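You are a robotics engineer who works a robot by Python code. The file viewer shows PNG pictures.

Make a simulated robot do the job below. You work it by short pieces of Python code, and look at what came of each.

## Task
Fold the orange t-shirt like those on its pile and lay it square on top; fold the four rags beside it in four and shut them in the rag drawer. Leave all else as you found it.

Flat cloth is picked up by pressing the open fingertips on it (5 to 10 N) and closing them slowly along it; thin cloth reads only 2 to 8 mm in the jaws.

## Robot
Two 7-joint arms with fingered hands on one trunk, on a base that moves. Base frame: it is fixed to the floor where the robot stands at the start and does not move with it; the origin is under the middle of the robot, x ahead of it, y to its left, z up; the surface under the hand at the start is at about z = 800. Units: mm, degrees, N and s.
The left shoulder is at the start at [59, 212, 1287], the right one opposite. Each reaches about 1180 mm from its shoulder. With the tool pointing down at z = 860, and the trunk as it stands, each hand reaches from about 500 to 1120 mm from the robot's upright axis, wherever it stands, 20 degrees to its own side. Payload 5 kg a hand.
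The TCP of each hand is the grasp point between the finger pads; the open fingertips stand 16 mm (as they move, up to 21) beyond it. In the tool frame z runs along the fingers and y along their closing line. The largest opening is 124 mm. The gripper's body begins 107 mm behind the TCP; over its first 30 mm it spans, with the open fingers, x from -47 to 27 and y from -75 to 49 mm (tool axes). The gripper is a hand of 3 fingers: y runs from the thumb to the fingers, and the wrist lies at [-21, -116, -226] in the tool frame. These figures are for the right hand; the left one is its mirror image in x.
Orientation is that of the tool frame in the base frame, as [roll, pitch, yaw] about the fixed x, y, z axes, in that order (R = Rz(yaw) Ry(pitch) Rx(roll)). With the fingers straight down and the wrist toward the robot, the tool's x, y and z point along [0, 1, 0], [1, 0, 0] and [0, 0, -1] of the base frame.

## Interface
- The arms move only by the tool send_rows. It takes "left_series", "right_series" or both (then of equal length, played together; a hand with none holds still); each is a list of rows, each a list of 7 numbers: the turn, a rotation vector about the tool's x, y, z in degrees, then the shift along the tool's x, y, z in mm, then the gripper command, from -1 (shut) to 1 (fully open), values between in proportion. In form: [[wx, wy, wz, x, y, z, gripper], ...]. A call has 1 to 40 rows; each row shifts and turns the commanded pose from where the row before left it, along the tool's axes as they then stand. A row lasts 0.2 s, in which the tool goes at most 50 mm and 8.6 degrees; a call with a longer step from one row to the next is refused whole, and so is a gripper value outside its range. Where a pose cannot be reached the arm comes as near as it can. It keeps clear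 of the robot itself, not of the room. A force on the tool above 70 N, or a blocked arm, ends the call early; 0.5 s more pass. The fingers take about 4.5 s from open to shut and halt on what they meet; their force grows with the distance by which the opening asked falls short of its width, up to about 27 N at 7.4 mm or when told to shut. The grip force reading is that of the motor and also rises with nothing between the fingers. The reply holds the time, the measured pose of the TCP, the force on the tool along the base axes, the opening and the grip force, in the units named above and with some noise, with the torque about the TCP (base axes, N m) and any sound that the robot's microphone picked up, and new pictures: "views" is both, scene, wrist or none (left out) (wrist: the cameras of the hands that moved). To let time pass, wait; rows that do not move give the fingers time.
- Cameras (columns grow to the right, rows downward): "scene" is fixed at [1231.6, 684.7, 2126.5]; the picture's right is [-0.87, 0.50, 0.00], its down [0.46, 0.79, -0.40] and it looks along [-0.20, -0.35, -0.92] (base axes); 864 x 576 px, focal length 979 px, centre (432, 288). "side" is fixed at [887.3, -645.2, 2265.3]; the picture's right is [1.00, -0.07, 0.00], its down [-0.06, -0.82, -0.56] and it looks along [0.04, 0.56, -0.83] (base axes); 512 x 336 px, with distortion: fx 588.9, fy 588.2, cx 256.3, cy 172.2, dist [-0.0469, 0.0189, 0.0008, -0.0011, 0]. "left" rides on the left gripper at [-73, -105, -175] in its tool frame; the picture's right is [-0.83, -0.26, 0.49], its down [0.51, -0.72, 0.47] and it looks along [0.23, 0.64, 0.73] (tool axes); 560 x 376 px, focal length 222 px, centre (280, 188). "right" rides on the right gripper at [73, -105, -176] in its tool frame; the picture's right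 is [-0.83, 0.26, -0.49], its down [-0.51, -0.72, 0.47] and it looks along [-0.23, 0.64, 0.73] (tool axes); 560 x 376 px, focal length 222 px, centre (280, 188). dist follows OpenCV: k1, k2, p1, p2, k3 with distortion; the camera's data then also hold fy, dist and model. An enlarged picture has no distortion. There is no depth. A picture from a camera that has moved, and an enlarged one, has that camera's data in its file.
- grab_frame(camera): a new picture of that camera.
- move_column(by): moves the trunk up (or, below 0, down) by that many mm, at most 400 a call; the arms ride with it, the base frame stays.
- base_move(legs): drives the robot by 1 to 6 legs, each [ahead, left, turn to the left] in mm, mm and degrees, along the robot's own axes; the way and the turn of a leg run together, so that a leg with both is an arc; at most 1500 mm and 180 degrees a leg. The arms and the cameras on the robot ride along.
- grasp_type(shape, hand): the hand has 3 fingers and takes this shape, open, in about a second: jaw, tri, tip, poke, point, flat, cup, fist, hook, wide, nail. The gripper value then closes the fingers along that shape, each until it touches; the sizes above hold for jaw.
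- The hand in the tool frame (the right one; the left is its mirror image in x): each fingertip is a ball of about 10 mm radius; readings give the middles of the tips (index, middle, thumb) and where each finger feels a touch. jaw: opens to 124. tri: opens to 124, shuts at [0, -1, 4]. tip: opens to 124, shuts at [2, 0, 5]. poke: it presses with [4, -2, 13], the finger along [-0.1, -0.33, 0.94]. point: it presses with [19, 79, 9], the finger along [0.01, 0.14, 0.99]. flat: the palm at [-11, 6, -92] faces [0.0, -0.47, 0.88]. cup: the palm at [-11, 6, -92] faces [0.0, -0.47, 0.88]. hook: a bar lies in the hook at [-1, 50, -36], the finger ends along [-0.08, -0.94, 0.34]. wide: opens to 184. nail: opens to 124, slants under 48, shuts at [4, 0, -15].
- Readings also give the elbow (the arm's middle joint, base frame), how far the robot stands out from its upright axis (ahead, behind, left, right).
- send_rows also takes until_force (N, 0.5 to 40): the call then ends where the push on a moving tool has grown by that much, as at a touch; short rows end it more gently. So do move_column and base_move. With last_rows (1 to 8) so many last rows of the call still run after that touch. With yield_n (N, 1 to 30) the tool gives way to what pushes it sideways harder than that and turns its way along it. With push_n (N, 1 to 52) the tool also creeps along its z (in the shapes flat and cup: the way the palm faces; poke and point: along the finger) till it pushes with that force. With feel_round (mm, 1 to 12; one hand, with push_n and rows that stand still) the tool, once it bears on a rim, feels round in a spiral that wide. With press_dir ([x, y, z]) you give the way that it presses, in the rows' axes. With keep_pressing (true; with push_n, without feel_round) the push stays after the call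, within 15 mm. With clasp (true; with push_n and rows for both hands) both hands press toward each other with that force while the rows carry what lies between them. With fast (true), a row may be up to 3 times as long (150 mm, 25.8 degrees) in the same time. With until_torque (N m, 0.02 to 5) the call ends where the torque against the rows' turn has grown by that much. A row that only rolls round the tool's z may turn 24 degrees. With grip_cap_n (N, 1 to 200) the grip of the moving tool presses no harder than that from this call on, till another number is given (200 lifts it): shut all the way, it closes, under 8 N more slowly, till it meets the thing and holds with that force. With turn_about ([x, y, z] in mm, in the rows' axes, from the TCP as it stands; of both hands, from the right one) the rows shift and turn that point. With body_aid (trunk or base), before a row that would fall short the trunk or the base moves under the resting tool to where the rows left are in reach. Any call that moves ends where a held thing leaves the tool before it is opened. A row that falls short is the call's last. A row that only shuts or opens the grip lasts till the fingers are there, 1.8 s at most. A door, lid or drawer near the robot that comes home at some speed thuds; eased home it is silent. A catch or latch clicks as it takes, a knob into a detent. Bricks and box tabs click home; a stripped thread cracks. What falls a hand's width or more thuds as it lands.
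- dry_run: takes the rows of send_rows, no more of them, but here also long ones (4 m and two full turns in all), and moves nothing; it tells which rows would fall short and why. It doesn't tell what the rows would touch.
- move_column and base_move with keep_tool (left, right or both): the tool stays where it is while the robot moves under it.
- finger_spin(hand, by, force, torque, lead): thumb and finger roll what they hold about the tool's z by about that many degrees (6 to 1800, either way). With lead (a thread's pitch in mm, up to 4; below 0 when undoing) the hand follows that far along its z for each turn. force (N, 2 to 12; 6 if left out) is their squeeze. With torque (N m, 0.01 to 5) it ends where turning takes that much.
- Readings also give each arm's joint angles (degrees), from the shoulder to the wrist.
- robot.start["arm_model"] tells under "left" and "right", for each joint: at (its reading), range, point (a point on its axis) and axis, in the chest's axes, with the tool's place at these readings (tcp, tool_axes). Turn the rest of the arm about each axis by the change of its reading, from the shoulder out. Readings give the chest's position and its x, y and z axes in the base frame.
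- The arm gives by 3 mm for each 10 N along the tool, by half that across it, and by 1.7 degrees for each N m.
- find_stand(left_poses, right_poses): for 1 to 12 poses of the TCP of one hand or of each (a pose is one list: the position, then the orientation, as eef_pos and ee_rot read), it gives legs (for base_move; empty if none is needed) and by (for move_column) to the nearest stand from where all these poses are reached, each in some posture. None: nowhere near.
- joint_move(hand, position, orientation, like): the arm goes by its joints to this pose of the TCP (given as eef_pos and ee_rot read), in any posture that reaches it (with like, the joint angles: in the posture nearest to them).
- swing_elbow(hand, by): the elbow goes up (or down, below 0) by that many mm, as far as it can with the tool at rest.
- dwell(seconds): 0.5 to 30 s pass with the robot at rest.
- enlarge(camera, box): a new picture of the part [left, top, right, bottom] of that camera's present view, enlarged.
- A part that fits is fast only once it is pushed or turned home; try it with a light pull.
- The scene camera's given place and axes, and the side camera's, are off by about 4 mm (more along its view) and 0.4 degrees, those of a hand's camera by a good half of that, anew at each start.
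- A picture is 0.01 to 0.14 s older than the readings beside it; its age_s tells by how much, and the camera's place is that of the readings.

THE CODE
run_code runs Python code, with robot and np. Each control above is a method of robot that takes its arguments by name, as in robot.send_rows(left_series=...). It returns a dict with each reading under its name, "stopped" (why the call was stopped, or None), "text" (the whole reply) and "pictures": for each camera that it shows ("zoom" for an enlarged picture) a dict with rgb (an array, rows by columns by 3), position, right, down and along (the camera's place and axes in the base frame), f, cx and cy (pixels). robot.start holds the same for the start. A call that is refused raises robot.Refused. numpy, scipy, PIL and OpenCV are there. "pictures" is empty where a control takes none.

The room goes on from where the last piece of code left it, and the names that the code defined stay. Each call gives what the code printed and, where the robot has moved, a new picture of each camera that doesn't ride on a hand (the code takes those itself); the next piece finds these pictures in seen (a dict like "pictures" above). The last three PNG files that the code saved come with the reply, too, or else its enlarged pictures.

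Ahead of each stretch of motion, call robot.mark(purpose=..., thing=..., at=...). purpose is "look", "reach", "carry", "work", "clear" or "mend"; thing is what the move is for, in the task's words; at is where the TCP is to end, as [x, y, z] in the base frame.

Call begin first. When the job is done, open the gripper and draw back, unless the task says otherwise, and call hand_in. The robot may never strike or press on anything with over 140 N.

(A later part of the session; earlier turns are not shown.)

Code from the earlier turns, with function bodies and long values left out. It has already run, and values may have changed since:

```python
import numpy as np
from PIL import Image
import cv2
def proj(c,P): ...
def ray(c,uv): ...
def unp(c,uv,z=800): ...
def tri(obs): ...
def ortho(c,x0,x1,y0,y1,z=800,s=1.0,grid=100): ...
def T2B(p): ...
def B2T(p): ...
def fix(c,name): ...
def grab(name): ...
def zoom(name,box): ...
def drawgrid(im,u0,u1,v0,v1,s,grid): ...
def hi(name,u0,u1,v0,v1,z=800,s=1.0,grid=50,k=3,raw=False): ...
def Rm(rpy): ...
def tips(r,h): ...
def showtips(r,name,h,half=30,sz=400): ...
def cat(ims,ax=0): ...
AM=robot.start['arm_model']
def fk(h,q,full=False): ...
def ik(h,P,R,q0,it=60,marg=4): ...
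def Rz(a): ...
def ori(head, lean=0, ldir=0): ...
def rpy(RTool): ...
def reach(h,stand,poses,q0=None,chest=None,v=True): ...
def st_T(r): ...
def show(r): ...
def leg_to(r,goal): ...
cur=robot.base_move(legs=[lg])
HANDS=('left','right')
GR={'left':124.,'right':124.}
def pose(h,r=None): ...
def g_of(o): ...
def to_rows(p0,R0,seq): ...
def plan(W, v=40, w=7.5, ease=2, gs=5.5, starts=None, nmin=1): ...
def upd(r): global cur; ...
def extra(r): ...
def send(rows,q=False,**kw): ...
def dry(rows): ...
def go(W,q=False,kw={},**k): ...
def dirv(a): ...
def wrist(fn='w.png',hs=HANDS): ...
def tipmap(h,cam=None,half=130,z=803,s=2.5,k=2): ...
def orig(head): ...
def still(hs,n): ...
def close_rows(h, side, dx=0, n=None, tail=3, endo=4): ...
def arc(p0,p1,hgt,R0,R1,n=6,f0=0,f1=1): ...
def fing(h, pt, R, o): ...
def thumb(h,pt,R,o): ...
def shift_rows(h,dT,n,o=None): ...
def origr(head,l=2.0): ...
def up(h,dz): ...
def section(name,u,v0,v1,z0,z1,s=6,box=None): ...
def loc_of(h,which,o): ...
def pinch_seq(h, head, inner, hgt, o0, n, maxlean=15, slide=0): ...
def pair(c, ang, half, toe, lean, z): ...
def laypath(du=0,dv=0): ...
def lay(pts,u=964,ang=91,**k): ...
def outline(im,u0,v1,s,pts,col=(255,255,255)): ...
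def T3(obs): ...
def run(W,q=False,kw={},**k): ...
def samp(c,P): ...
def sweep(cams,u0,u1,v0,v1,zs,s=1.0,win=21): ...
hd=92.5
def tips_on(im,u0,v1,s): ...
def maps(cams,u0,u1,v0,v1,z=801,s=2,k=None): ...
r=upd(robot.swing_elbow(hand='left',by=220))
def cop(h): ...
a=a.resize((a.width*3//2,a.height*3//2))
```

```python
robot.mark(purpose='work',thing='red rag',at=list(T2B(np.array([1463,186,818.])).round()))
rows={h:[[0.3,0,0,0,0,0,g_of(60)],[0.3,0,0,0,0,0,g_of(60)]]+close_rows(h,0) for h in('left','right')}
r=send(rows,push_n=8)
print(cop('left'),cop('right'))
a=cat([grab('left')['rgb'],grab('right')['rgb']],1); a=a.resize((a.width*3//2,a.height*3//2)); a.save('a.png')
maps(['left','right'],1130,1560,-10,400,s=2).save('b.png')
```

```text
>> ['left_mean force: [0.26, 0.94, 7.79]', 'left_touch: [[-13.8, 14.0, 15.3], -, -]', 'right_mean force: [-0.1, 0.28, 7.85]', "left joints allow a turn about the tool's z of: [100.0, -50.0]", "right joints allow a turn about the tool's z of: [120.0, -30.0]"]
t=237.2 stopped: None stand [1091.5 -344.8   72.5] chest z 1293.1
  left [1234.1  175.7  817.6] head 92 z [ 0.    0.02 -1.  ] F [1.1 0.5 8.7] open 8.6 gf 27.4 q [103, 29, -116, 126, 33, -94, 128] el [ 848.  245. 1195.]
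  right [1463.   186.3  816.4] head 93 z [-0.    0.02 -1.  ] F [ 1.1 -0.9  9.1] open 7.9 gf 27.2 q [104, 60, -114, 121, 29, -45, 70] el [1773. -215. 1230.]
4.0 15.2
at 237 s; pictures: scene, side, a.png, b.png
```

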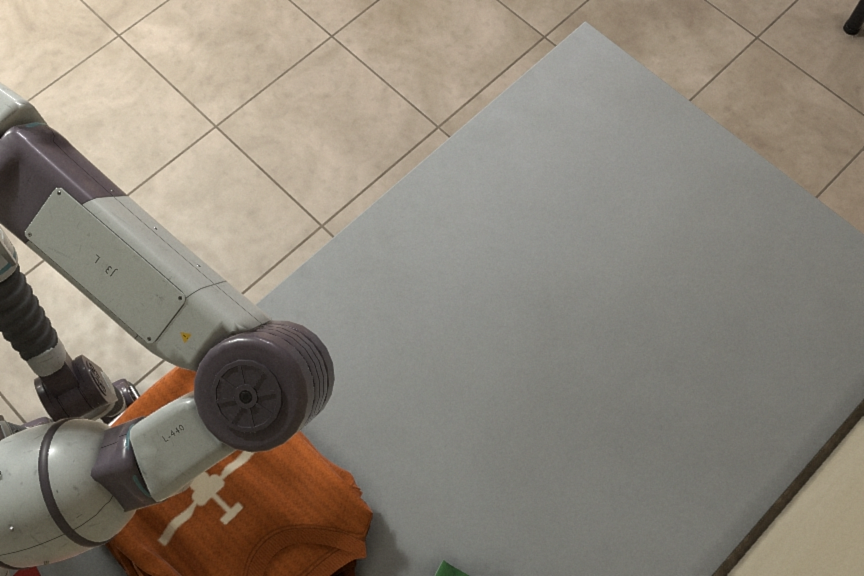

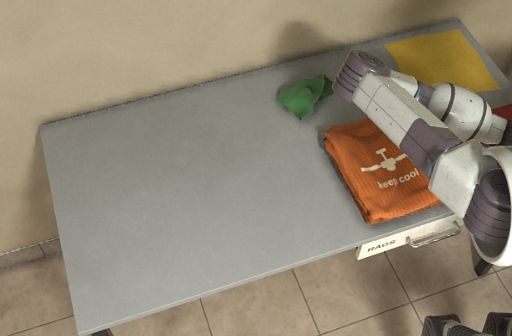

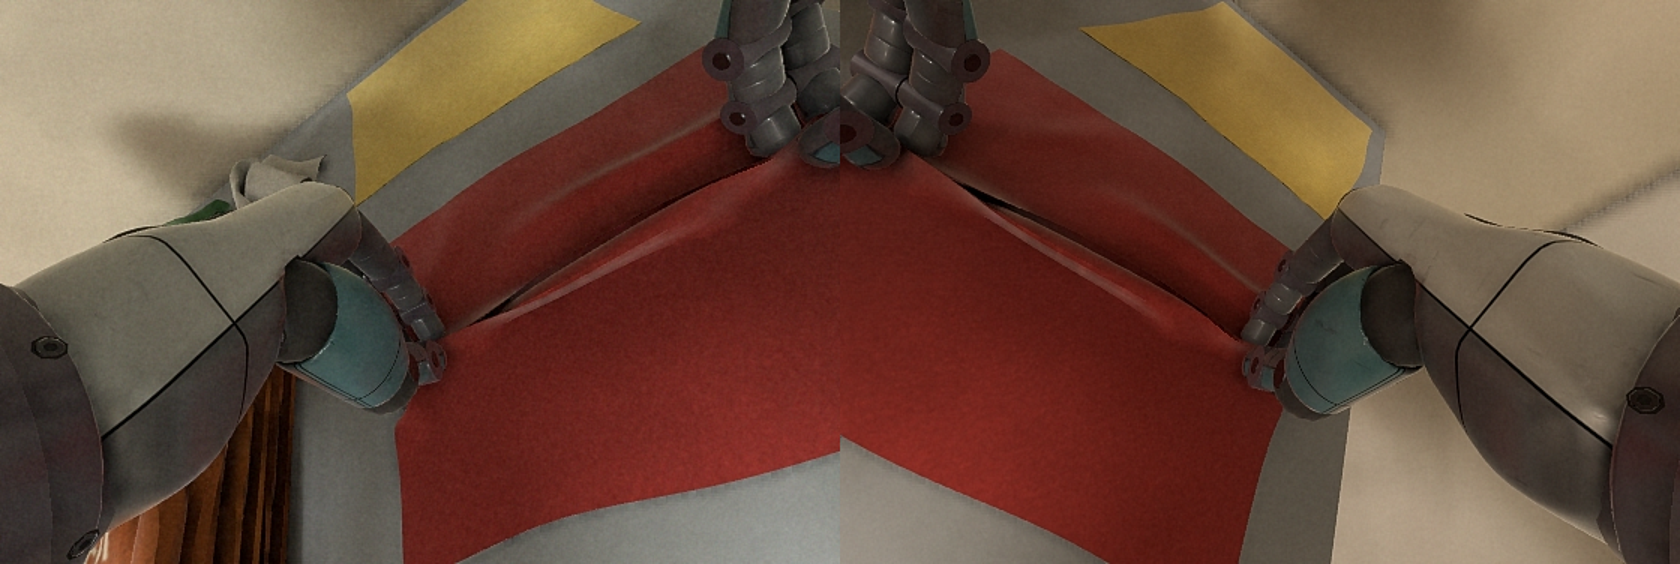

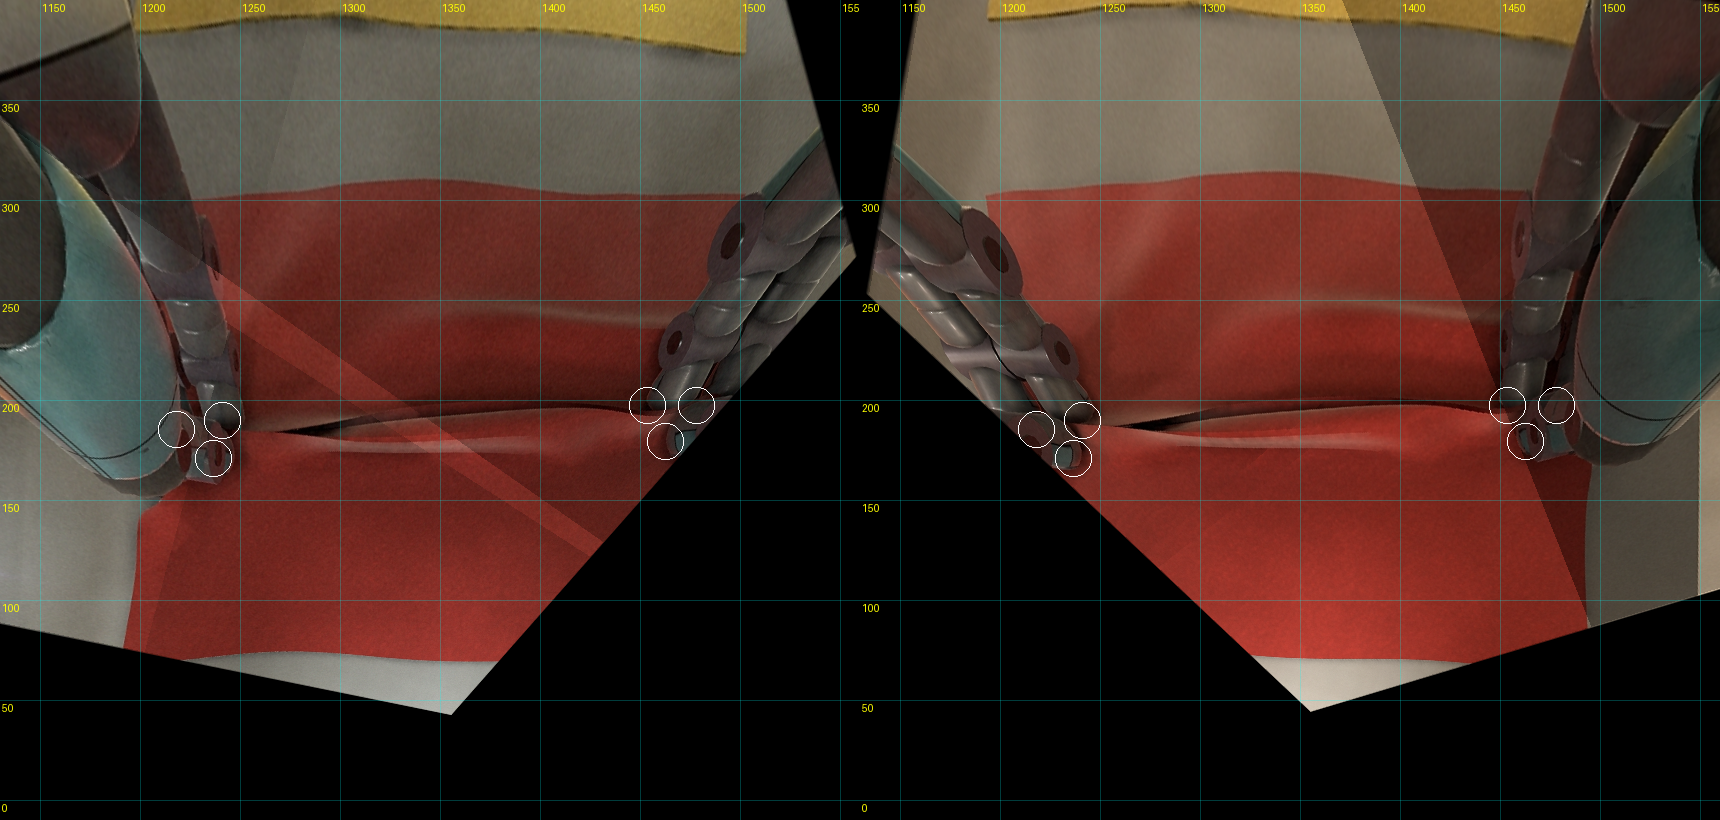

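```python
GR['left']=GR['right']=0
def two(c,z,lean,ang=92.5,half=114.5):
    n=dirv(ang+90); c=np.array([c[0],c[1],z],float); R=origr(ang,lean)
    return (c+n*half,R,None),(c-n*half,R,None)
def W2(seq): return {'left':[s[0] for s in seq],'right':[s[1] for s in seq]}
for vend,lean in[(55,32),(70,30),(60,20),(90,30)]:
    seq=[two((1348.5,181),860,1),two((1350,190),965,5,91,116),two((1350,vend+135),935,12,90,116),two((1350,vend+70),880,lean*0.8,90,116),two((1350,vend),828,lean,90,116)]
    rows=plan(W2(seq),v=25); print(vend,lean); dry(rows)
print(reach('left',st_T(cur),[two((1350,55),828,32,90)[0][:2]],q0=cur['left_joint angles']))
print(reach('right',st_T(cur),[two((1350,55),828,32,90)[1][:2]],q0=cur['right_joint angles']))
```

```text
55 32
dry(17): every row is in reach
left fingertips at the last pose, as now bent (base frame): [[1649.0, 277.0, 829.0], [1628.0, 267.0, 829.0], [1648.0, 259.0, 821.0]]
right fingertips at the last pose, as now bent (base frame): [[1858.0, 331.0, 829.0], [1881.0, 336.0, 829.0], [1870.0, 317.0, 821.0]]
70 30
dry(17): every row is in reach
left fingertips at the last pose, as now bent (base frame): [[1645.0, 292.0, 828.0], [1624.0, 281.0, 828.0], [1644.0, 273.0, 821.0]]
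right fingertips at the last pose, as now bent (base frame): [[1854.0, 346.0, 828.0], [1877.0, 350.0, 828.0], [1866.0, 332.0, 821.0]]
60 20
dry(17): every row is in reach
left fingertips at the last pose, as now bent (base frame): [[1648.0, 283.0, 826.0], [1627.0, 272.0, 826.0], [1647.0, 263.0, 822.0]]
right fingertips at the last pose, as now bent (base frame): [[1857.0, 336.0, 826.0], [1880.0, 341.0, 827.0], [1869.0, 321.0, 822.0]]
90 30
dry(17): every row is in reach
left fingertips at the last pose, as now bent (base frame): [[1640.0, 311.0, 828.0], [1619.0, 301.0, 828.0], [1639.0, 292.0, 821.0]]
right fingertips at the last pose, as now bent (base frame): [[1849.0, 365.0, 828.0], [1872.0, 370.0, 828.0], [1861.0, 351.0, 821.0]]
left [1236.   55.  828.] err 26 8 [ 116.  -10. -143.  130.   42. -111.  168.] elbow [1150.  186. 1289.]
64.51998251532508
right [1464.   55.  828.] err 0 0 [  75.   77. -108.  135.  -45.  -50.  111.] elbow [1779. -396. 1194.]
0.07531801074079153
at 237 s; pictures: scene, side
```

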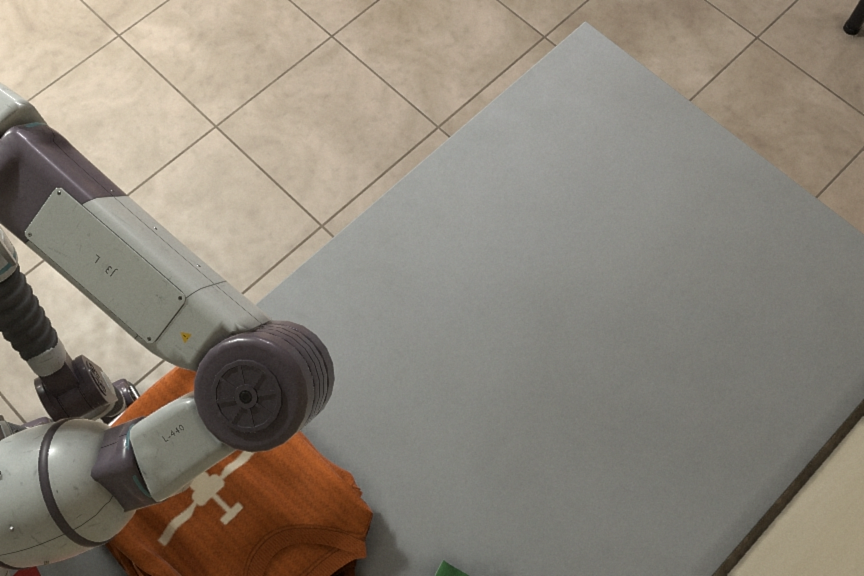

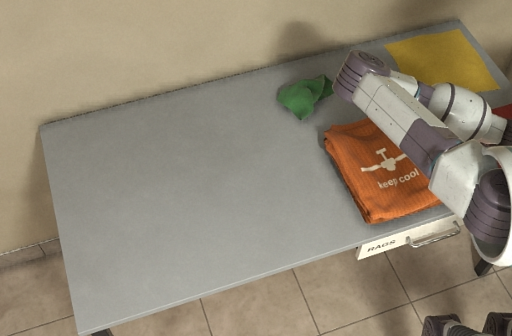

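```python
robot.mark(purpose='work',thing='red rag',at=list(T2B(np.array([1466,192,962.])).round()))
seq=[two((1348.5,181),850,1),two((1350,192),962,5,91,115.5)]
r=run(W2(seq),v=22)
a=cat([grab('left')['rgb'],grab('right')['rgb']],1); a=a.resize((a.width*3//2,a.height*3//2)); a.save('a.png')
def vert(name,u0,u1,z0,z1,v,s=2):
    us=u0+(np.arange(int((u1-u0)*s))+.5)/s; zs=z1-(np.arange(int((z1-z0)*s))+.5)/s
    U,Z=np.meshgrid(us,zs); P=T2B(np.stack([U,np.full_like(U,v),Z],-1)); c=grab(name)
    uv=np.nan_to_num(proj(c,P),nan=-1).astype(np.float32)
    out=cv2.remap(np.ascontiguousarray(c['rgb']),uv[...,0]-.5,uv[...,1]-.5,cv2.INTER_CUBIC)
    return drawgrid(Image.fromarray(out),u0,u1,z0,z1,s,50)
cat([vert('left',1150,1550,780,1000,190),vert('right',1150,1550,780,1000,190)],1).save('b.png')
```

```text
>> ["left joints allow a turn about the tool's z of: [90.0, -50.0]", "right joints allow a turn about the tool's z of: [110.0, -220.0]"]
t=239.5 stopped: None stand [1091.5 -344.8   72.5] chest z 1293.5
  left [1234.8  191.5  958.5] head 91 z [-0.01  0.08 -1.  ] F [ 0.8  0.2 -0.1] open 2.6 gf 26.6 q [114, 31, -108, 134, 44, -101, 124] el [ 835.  252. 1282.]
  right [1466.2  195.   958.2] head 91 z [-0.    0.07 -1.  ] F [-0.5 -0.6 -0.4] open 5.5 gf 26.6 q [117, 64, -110, 129, 42, -52, 65] el [1784. -248. 1289.]
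at 240 s; pictures: scene, side, a.png, b.png
```

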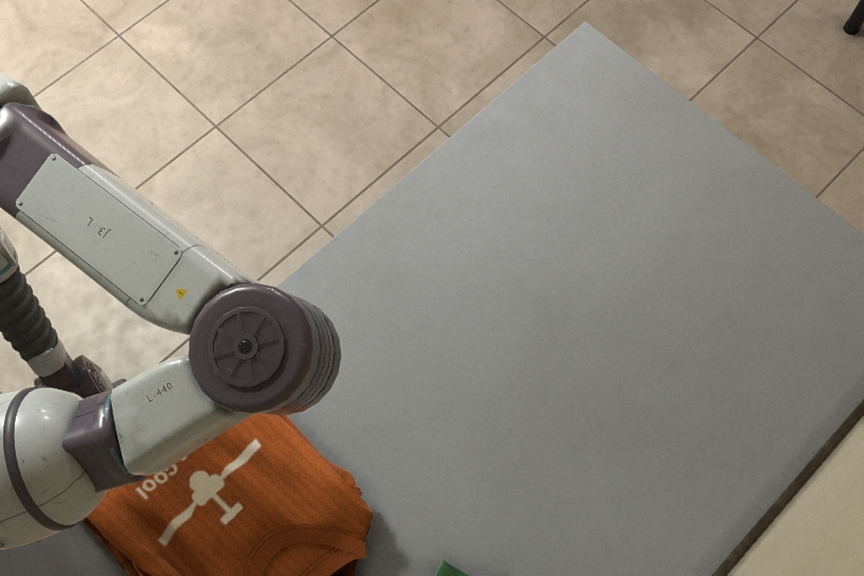

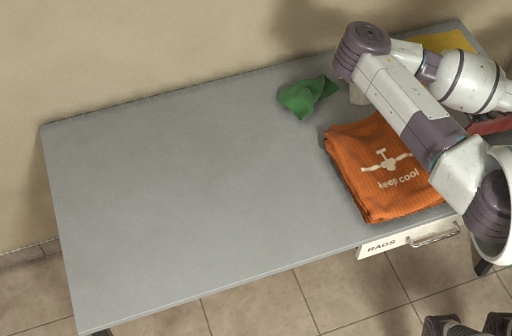

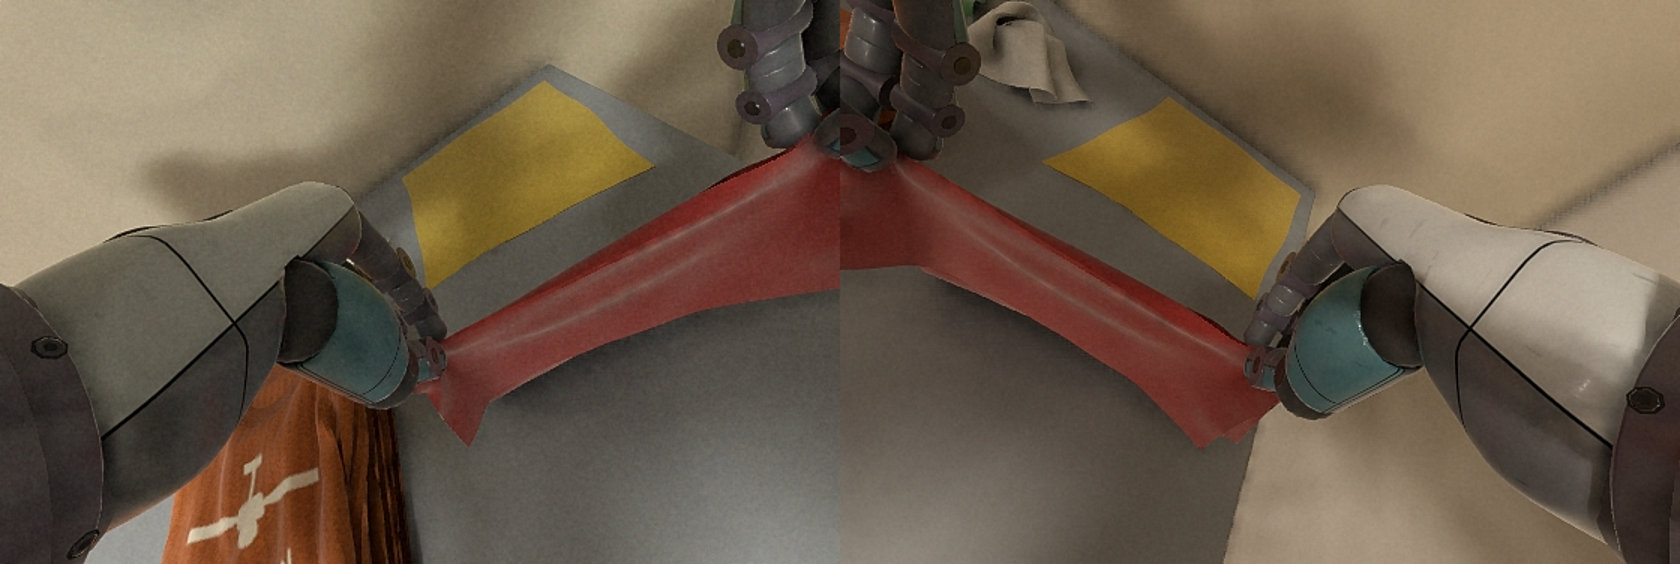

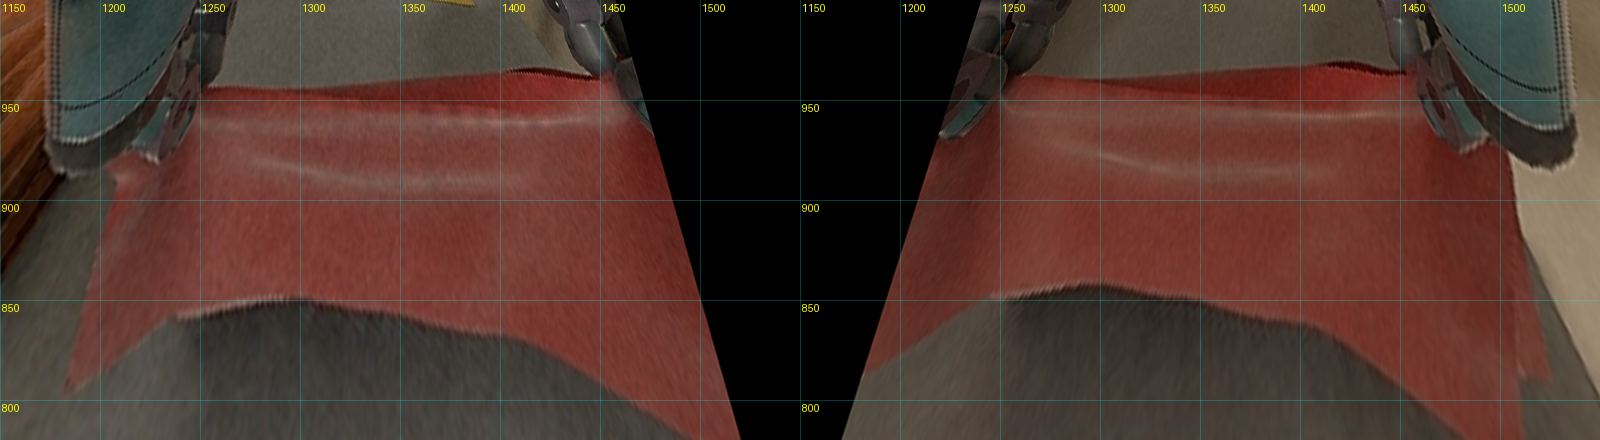

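```python
robot.mark(purpose='work',thing='red rag',at=list(T2B(np.array([1466,58,828.])).round()))
seq=[two((1350,228),948,8,90.5,116),two((1350,180),915,18,90,116),two((1350,118),868,28,90,116),two((1350,58),828,33,90,116)]
r=run(W2(seq),v=20)
a=cat([grab('left')['rgb'],grab('right')['rgb']],1); a=a.resize((a.width*3//2,a.height*3//2)); a.save('a.png')
maps(['left','right'],1130,1560,-30,300,s=2).save('b.png')
```

```text
NOT RUN: left hand would fall short: row 12, 13, 14 (row 12: joint 6, 7 at its end (1 is at the shoulder); short by 11.0 mm and 1.0 degrees; another posture of the arm reaches the last pose; with body_aid the robot looks for a place from which the rows are in reach)
left fingertips at the last pose, as now bent (base frame): [[1649.0, 280.0, 831.0], [1629.0, 266.0, 829.0], [1647.0, 262.0, 824.0]]
right fingertips at the last pose, as now bent (base frame): [[1859.0, 336.0, 830.0], [1881.0, 337.0, 829.0], [1870.0, 321.0, 823.0]]
Traceback (most recent call last):
  File "code80", line 3, in <module>
    r=run(W2(seq),v=20)
  File "code70", line 5, in run
    if 'every row' not in t: print('NOT RUN:',t[:600]); raise RuntimeError('dry run fails')
                                                        ^^^^^^^^^^^^^^^^^^^^^^^^^^^^^^^^^^^
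RuntimeError: dry run fails
at 240 s; pictures: scene, side
```

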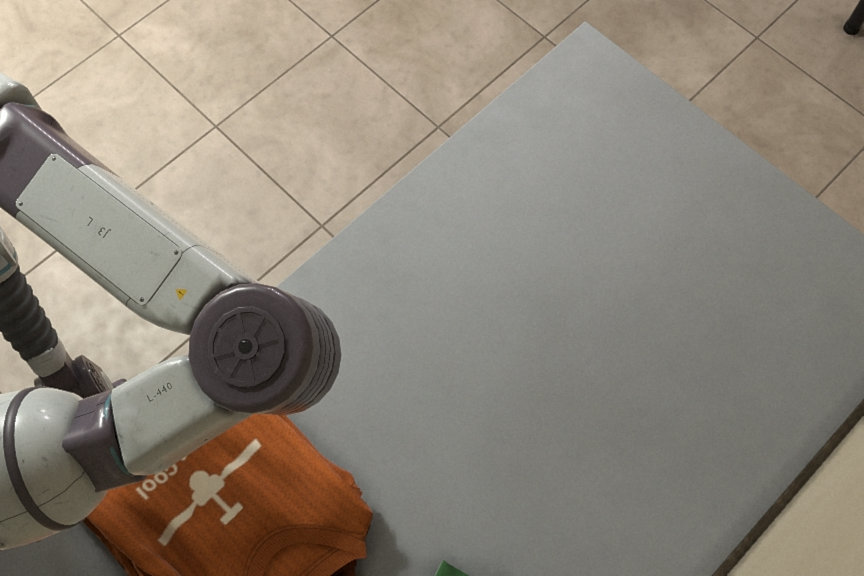

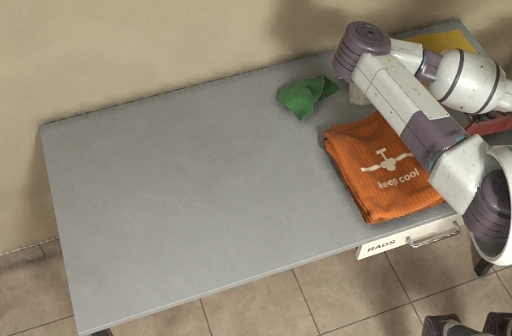

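```python
print([ (np.round(a,0)) for a in AM['left']['range']] if 'range' in AM['left'] else AM['left'].keys())
def two(c,z,lean,ang=92.5,half=114.5,toeL=0,toeR=0,o=None):
    n=dirv(ang+90); c=np.array([c[0],c[1],z],float)
    return (c+n*half,origr(ang-toeL,lean),o),(c-n*half,origr(ang+toeR,lean),o)
for vend,lean,toe in[(62,25,0),(62,20,0),(62,25,10),(62,30,10),(62,30,-10),(75,25,0),(75,30,8),(62,15,0)]:
    seq=[two((1350,228),948,5,90.5,116),two((1350,180),915,lean*.4,90,116,toe*.3),two((1350,(180+vend)/2),868,lean*.8,90,116,toe*.7),two((1350,vend),827,lean,90,116,toe),two((1350,vend-35),830,lean,90,116,toe,o=24),two((1350,vend-40),870,lean*.5,90,116,toe,o=40)]
    rows=plan(W2(seq),v=20); t=robot.dry_run(**{h+'_series':x[:40] for h,x in rows.items()})['text']; print(vend,lean,toe,len(rows['left']),t.split('\n')[0][:200])
```

```text
[array([-66., 170.]), array([-23., 147.]), array([-147.,  147.]), array([  2., 144.]), array([-164.,  164.]), array([-115.,  115.]), array([-172.,  172.])]
62 25 0 22 left hand would fall short: row 14, 15, 17 (row 14: joint 6, 7 at its end (1 is at the shoulder); short by 5.0 mm and 1.0 degrees; another posture of the arm reaches the last pose; with body_aid the r
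62 20 0 22 right hand would fall short: row 22 (row 22: joint 4 at its end (1 is at the shoulder); short by 6.0 mm and 1.0 degrees; the last pose is in reach with the trunk moved by 50.0 mm; with body_aid the ro
62 25 10 22 left hand would fall short: row 18 (row 18: joint 3, 6, 7 at its end (1 is at the shoulder); short by 6.0 mm and 1.0 degrees; another posture of the arm reaches the last pose; with body_aid the robot 
62 30 10 22 left hand would fall short: row 13, 14, 17 (row 13: joint 3, 6 at its end (1 is at the shoulder); short by 7.0 mm and 1.0 degrees; another posture of the arm reaches the last pose; with body_aid the r
62 30 -10 22 left hand would fall short: row 12, 13, 14, 15, 17 (row 12: joint 6, 7 at its end (1 is at the shoulder); short by 11.0 mm and 1.0 degrees; another posture of the arm reaches the last pose; with body_
75 25 0 22 left hand would fall short: row 16 (row 16: joint 6, 7 at its end (1 is at the shoulder); short by 10.0 mm and 1.0 degrees; another posture of the arm reaches the last pose; with body_aid the robot lo
75 30 8 22 left hand would fall short: row 13, 14, 17 (row 13: joint 3, 6 at its end (1 is at the shoulder); short by 4.0 mm and 1.0 degrees; another posture of the arm reaches the last pose; with body_aid the r
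62 15 0 22 right hand would fall short: row 22 (row 22: joint 4 at its end (1 is at the shoulder); short by 4.0 mm and 0.0 degrees; the last pose is in reach with the trunk moved by 50.0 mm; with body_aid the ro
at 240 s; pictures: scene, side
```

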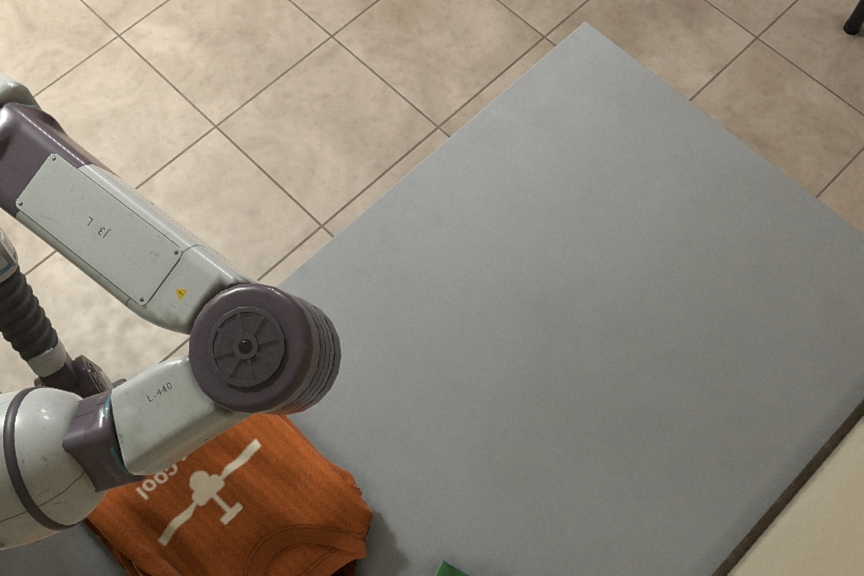

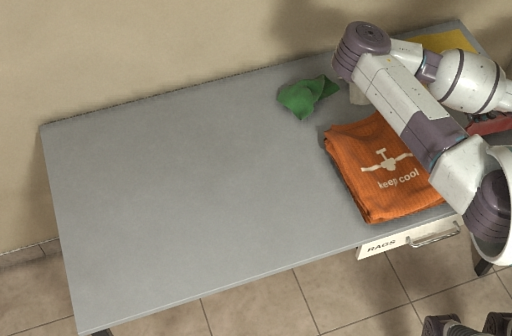

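```python
def ok(rows):
    t=robot.dry_run(**{h+'_series':x[:40] for h,x in rows.items()})['text']; return 'every row' in t, t.split('\n')[0][:220]
vend,lean,toe=72,22,5
lay=[two((1350,232),948,5,90.5,116),two((1350,187),915,lean*.4,90,116,toe*.3),two((1350,(187+vend)/2),868,lean*.8,90,116,toe*.7),two((1350,vend),826,lean,90,116,toe)]
rel=[two((1350,vend-35),830,lean,90,116,toe,o=24),two((1350,vend-30),870,lean*.6,90,116,toe,o=40)]
o,t=ok(plan(W2(lay+rel),v=20)); print(t)
if o:
    r=run(W2(lay),v=20)
    a=cat([grab('left')['rgb'],grab('right')['rgb']],1); a=a.resize((a.width*3//2,a.height*3//2)); a.save('a.png')
    maps(['left','right'],1130,1560,-30,300,s=2).save('b.png')
```

```text
every row is in reach
  >> ["left joints allow a turn about the tool's z of: [130.0, -10.0]", "right joints allow a turn about the tool's z of: [100.0, -50.0]"]
t=243.8 stopped: None stand [1091.5 -344.8   72.5] chest z 1292.1
  left [1234.    71.9  825.7] head 85 z [ 0.03  0.37 -0.93] F [2.4 0.3 0.6] open 1.5 gf 27.0 q [110, 1, -139, 135, 29, -115, 160] el [1067.  230. 1237.]
  right [1465.8   73.3  825.7] head 90 z [ 0.    0.38 -0.93] F [-1.9 -0.2  0.1] open 5.5 gf 27.1 q [86, 76, -113, 136, -24, -48, 98] el [1789. -363. 1205.]
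at 244 s; pictures: scene, side, a.png, b.png
```

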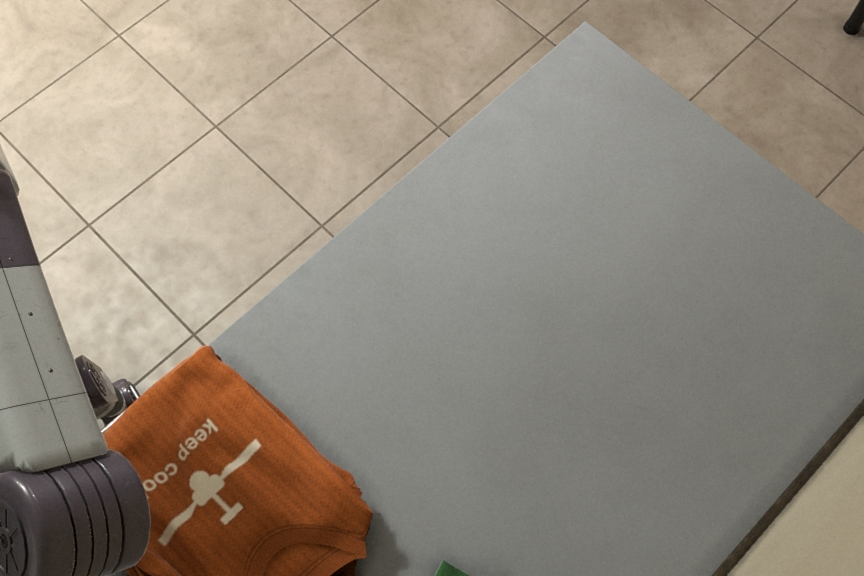

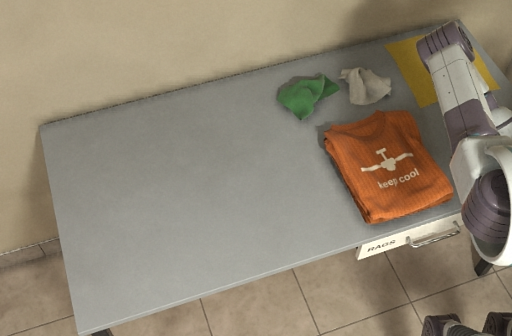

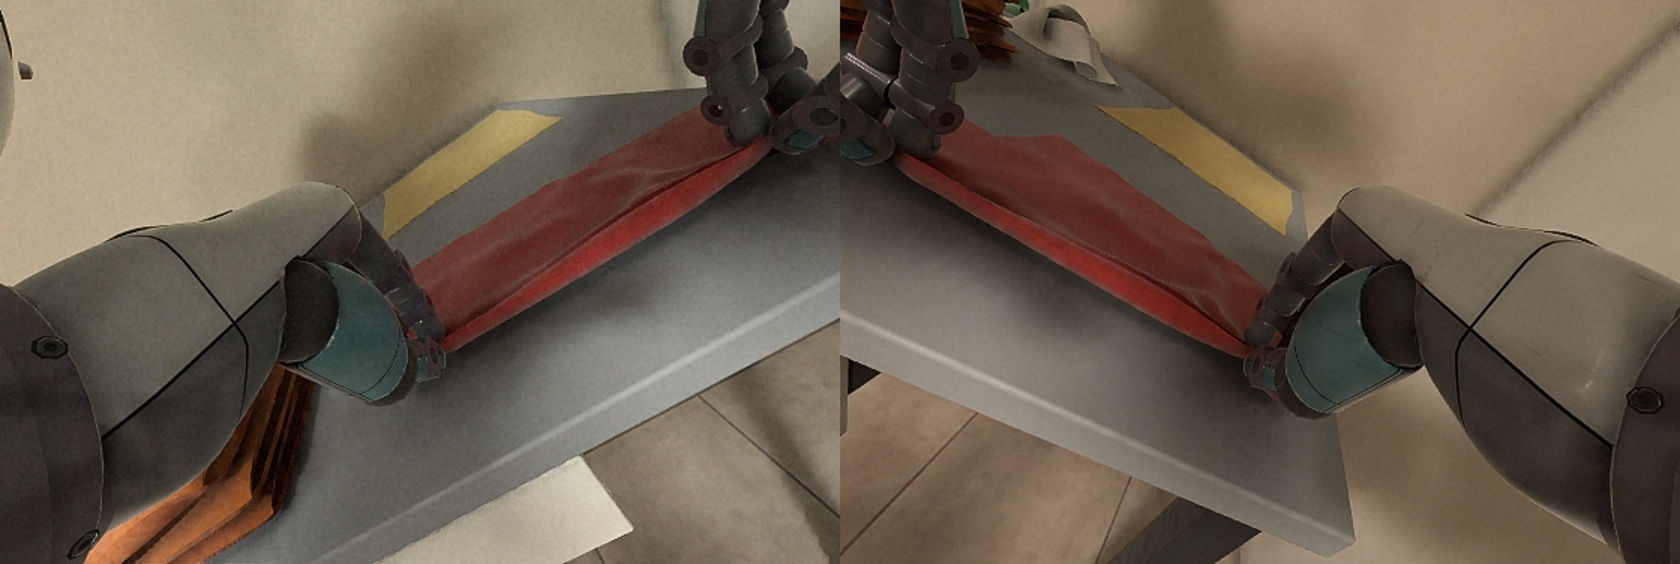

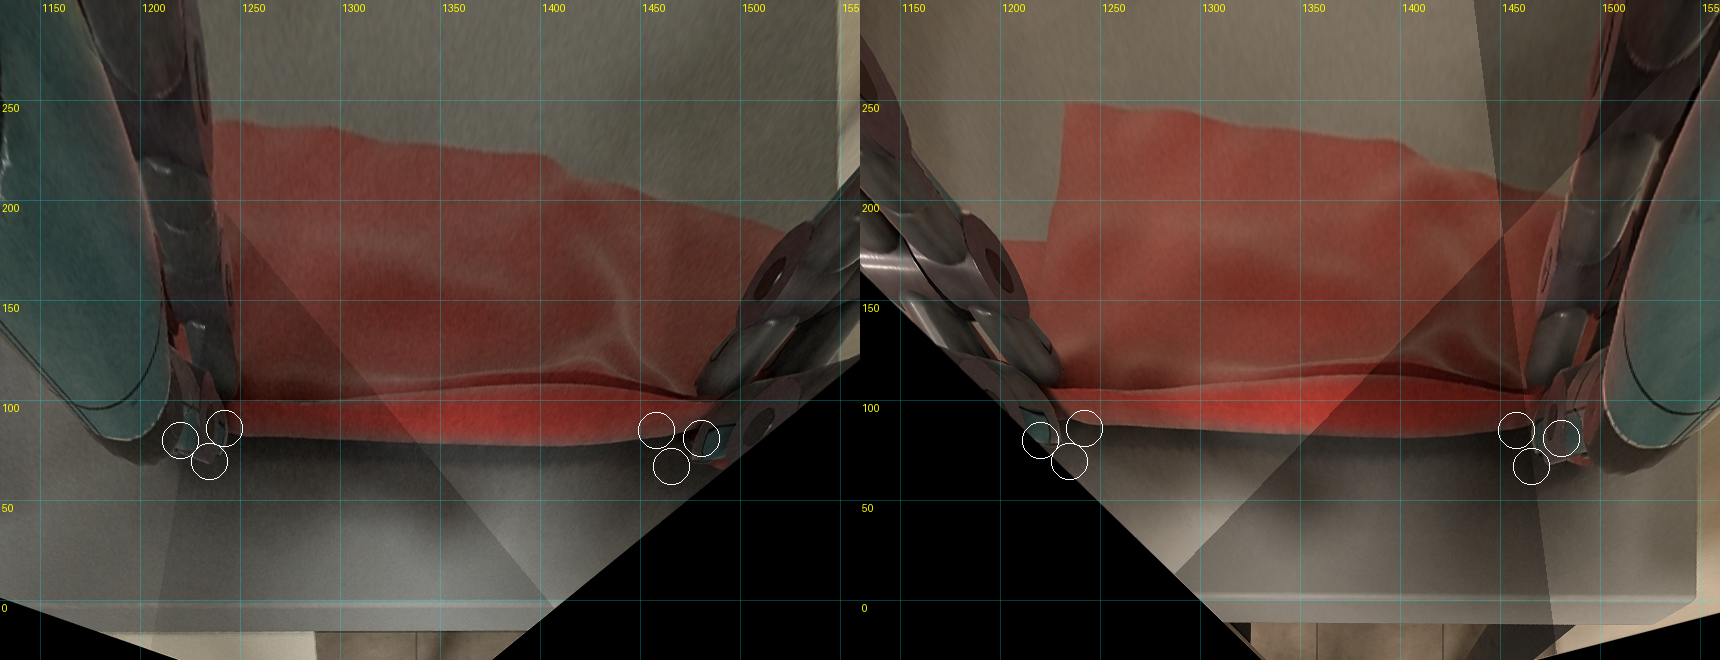

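```python
z1=zoom('left',[230,40,560,260])['rgb']; z2=zoom('right',[0,40,330,260])['rgb']
a=cat([z1,z2],1); print(a.size); a.resize((1800,int(a.height*1800/a.width))).save('a.png')
z1=zoom('left',[440,40,560,140])['rgb']; z2=zoom('right',[0,40,120,140])['rgb']
a=cat([z1,z2],1); a.resize((1500,int(a.height*1500/a.width))).save('b.png')
Image.fromarray(zoom('side',[380,20,512,180])['rgb']).save('c.png')
print(cur['left_fingertips'],cur['right_fingertips'],cur.get('left_touch'),cur.get('right_touch'))
```

```text
(1120, 376)
[[-6.9, 13.7, 4.7], [14.5, 6.2, 2.3], [-0.9, -3.4, 1.7]] [[7.3, 10.7, 4.6], [-15.0, 7.0, 2.8], [0.0, -7.4, 1.1]] [[-13.8, 14.0, 15.3], None, None] [None, None, [5.1, -45.8, 15.9]]
at 244 s; pictures: a.png, b.png, c.png
```

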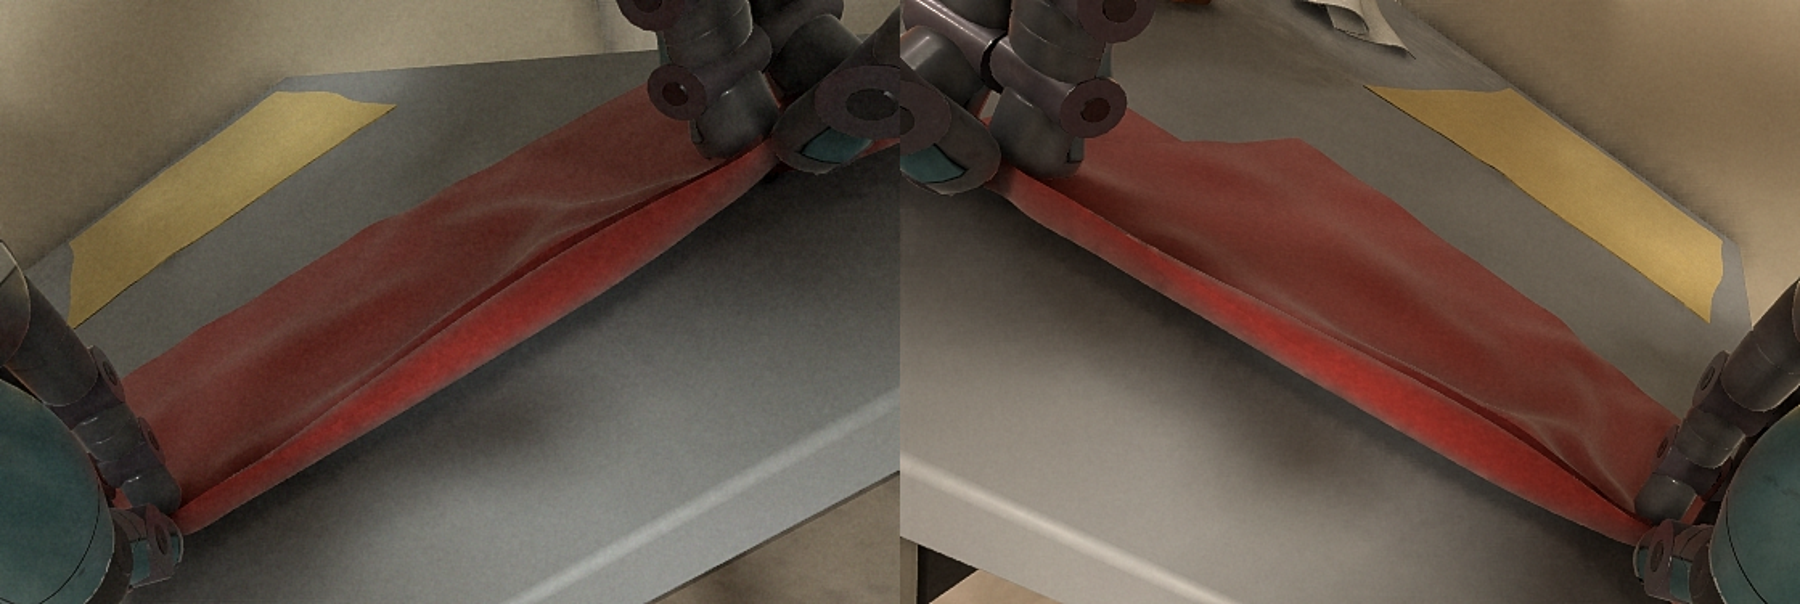

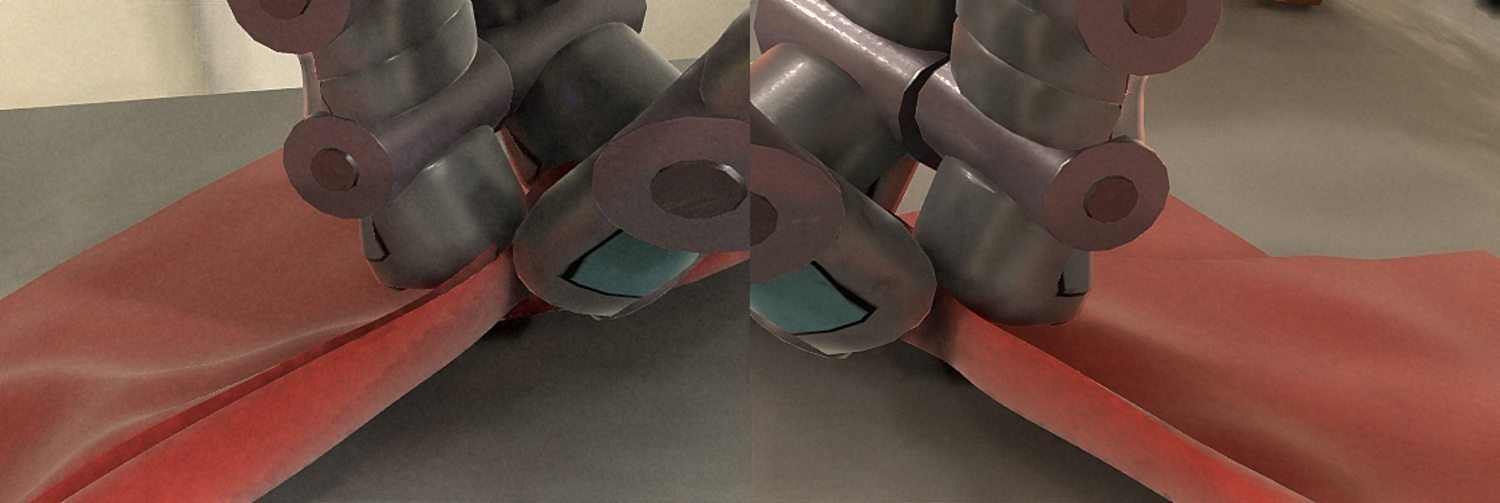

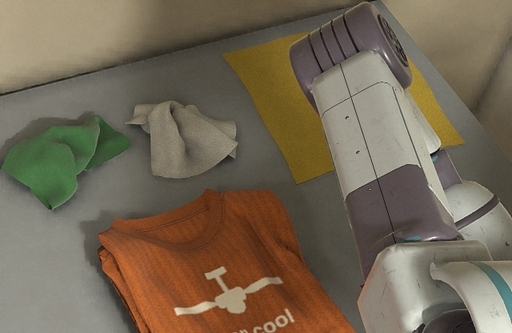

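```python
robot.mark(purpose='mend',thing='red rag',at=list(T2B(np.array([1272,214,845.])).round()))
p,R=pose('left')
W={'left':[(p+[0,-4,5],None,20),(p+[2,0,42],origr(80,14),32),((1255,150,865),origr(50,4),40),((1272,214,845),origr(25,0.7),40)]}
rows=plan(W,v=30,w=7); print(ok(rows))
# test the later peel too
W_={'left':W['left']+[((1272,214,818),None,0),((1262,150,910),None,None),((1245,60,945),None,None),((1240,30,915),None,None),((1240,100,880),None,None),((1245,152,824),None,None)]}
print(ok(plan(W_,v=45,gs=40)))
```

```text
(True, 'every row is in reach')
(False, 'left hand would fall short: row 17 (row 17: joint 4 at its end (1 is at the shoulder); short by 25.0 mm and 0.0 degrees; another posture of the arm reaches the last pose; with body_aid the robot looks for a place from wh')
at 244 s; pictures: scene, side
```

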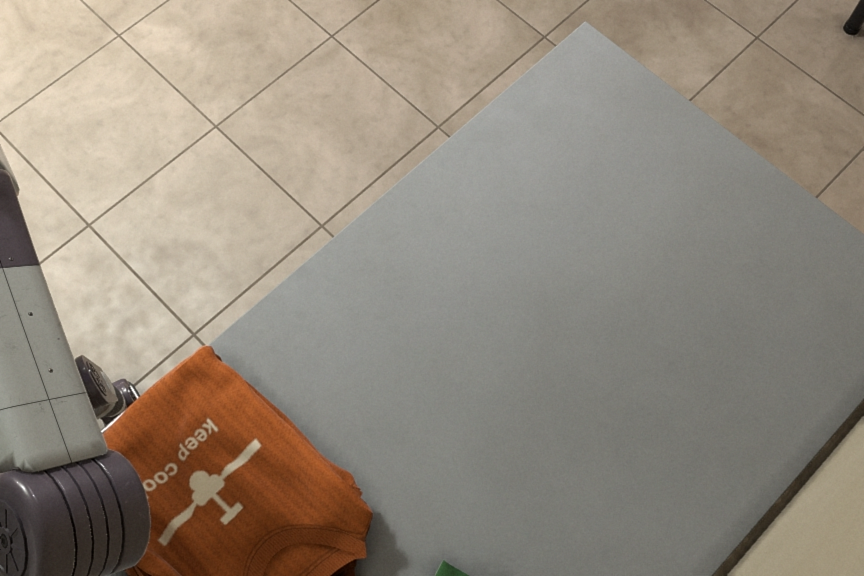

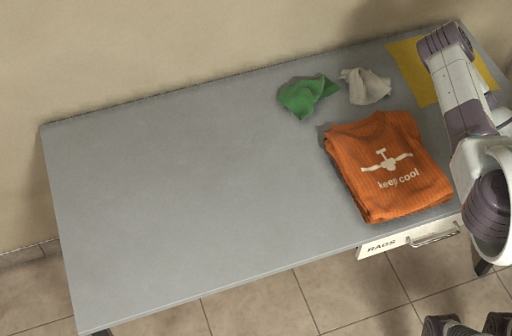

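```python
for hd in(25,45,60):
  for ln in(0,12,20):
    W={'left':[(p+[0,-4,5],None,20),(p+[2,0,42],origr(80,14),32),((1255,150,865),origr((hd+80)/2,4),40),((1268,212,845),origr(hd,0.7),40)]}
    W_={'left':W['left']+[((1268,212,818),None,0),((1262,150,910),ori(hd,ln/2,90),None),((1245,60,945),ori(hd,ln,90),None),((1240,30,915),None,None),((1240,100,880),ori(hd,ln/2,90),None),((1245,152,824),ori(hd),None)]}
    print(hd,ln,ok(plan(W_,v=45,gs=40))[1][:130])
```

```text
25 0 left hand would fall short: row 17 (row 17: joint 4 at its end (1 is at the shoulder); short by 22.0 mm and 0.0 degrees; another p
25 12 every row is in reach
25 20 every row is in reach
45 0 left hand would fall short: row 14 (row 14: joint 4 at its end (1 is at the shoulder); short by 40.0 mm and 0.0 degrees; another p
45 12 every row is in reach
45 20 every row is in reach
60 0 left hand would fall short: row 13 (row 13: joint 4 at its end (1 is at the shoulder); short by 42.0 mm and 0.0 degrees; another p
60 12 every row is in reach
60 20 every row is in reach
at 244 s; pictures: scene, side
```

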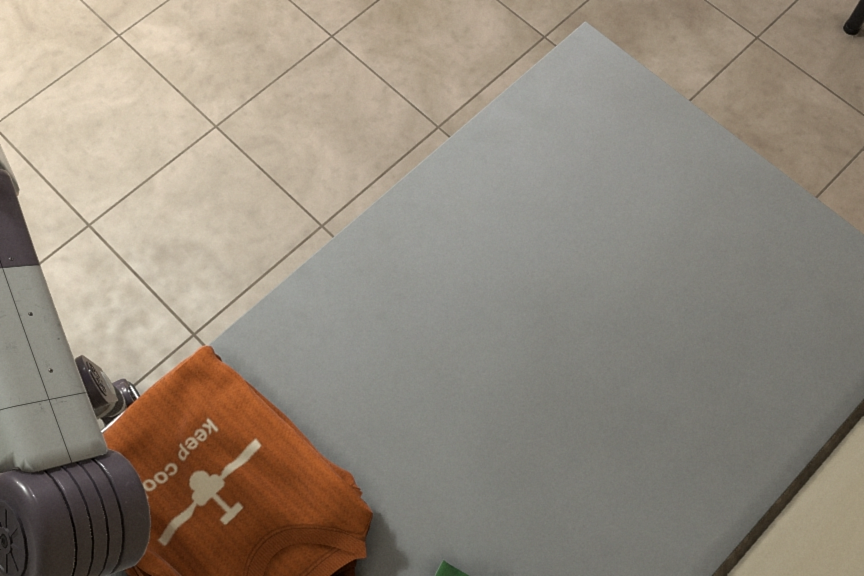

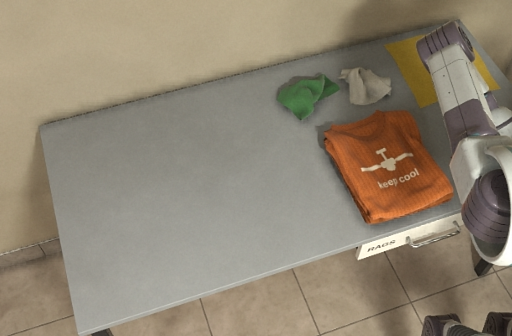

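```python
hd=35
W={'left':[(p+[0,-4,5],None,20),(p+[2,0,42],origr(80,14),32),((1255,150,865),origr(55,4),40),((1268,210,843),origr(hd,0.7),40)]}
r=run(W,v=30,w=7)
a=cat([grab('left')['rgb'],grab('right')['rgb']],1); a=a.resize((a.width*3//2,a.height*3//2)); a.save('a.png')
maps(['left','right'],1130,1560,-30,300,s=2).save('b.png')
Image.fromarray(zoom('side',[380,20,512,180])['rgb']).save('c.png')
```

```text
>> ["left joints allow a turn about the tool's z of: [40.0, -120.0]"]
t=247.5 stopped: None stand [1091.5 -344.8   72.5] chest z 1293.3
  left [1267.9  209.9  843.7] head 35 z [ 0.01  0.01 -1.  ] F [ 0.2  0.3 -0.1] open 37.6 gf 0.0 q [118, 36, -127, 123, 29, -44, 81] el [ 790.  242. 1299.]
  right [1466.2   72.5  825.4] head 90 z [ 0.    0.38 -0.93] F [ 0.  -0.3  0.1] open 5.5 gf 26.8 q [86, 76, -113, 136, -24, -48, 98] el [1788. -364. 1206.]
at 249 s; pictures: scene, side, a.png, b.png, c.png
```

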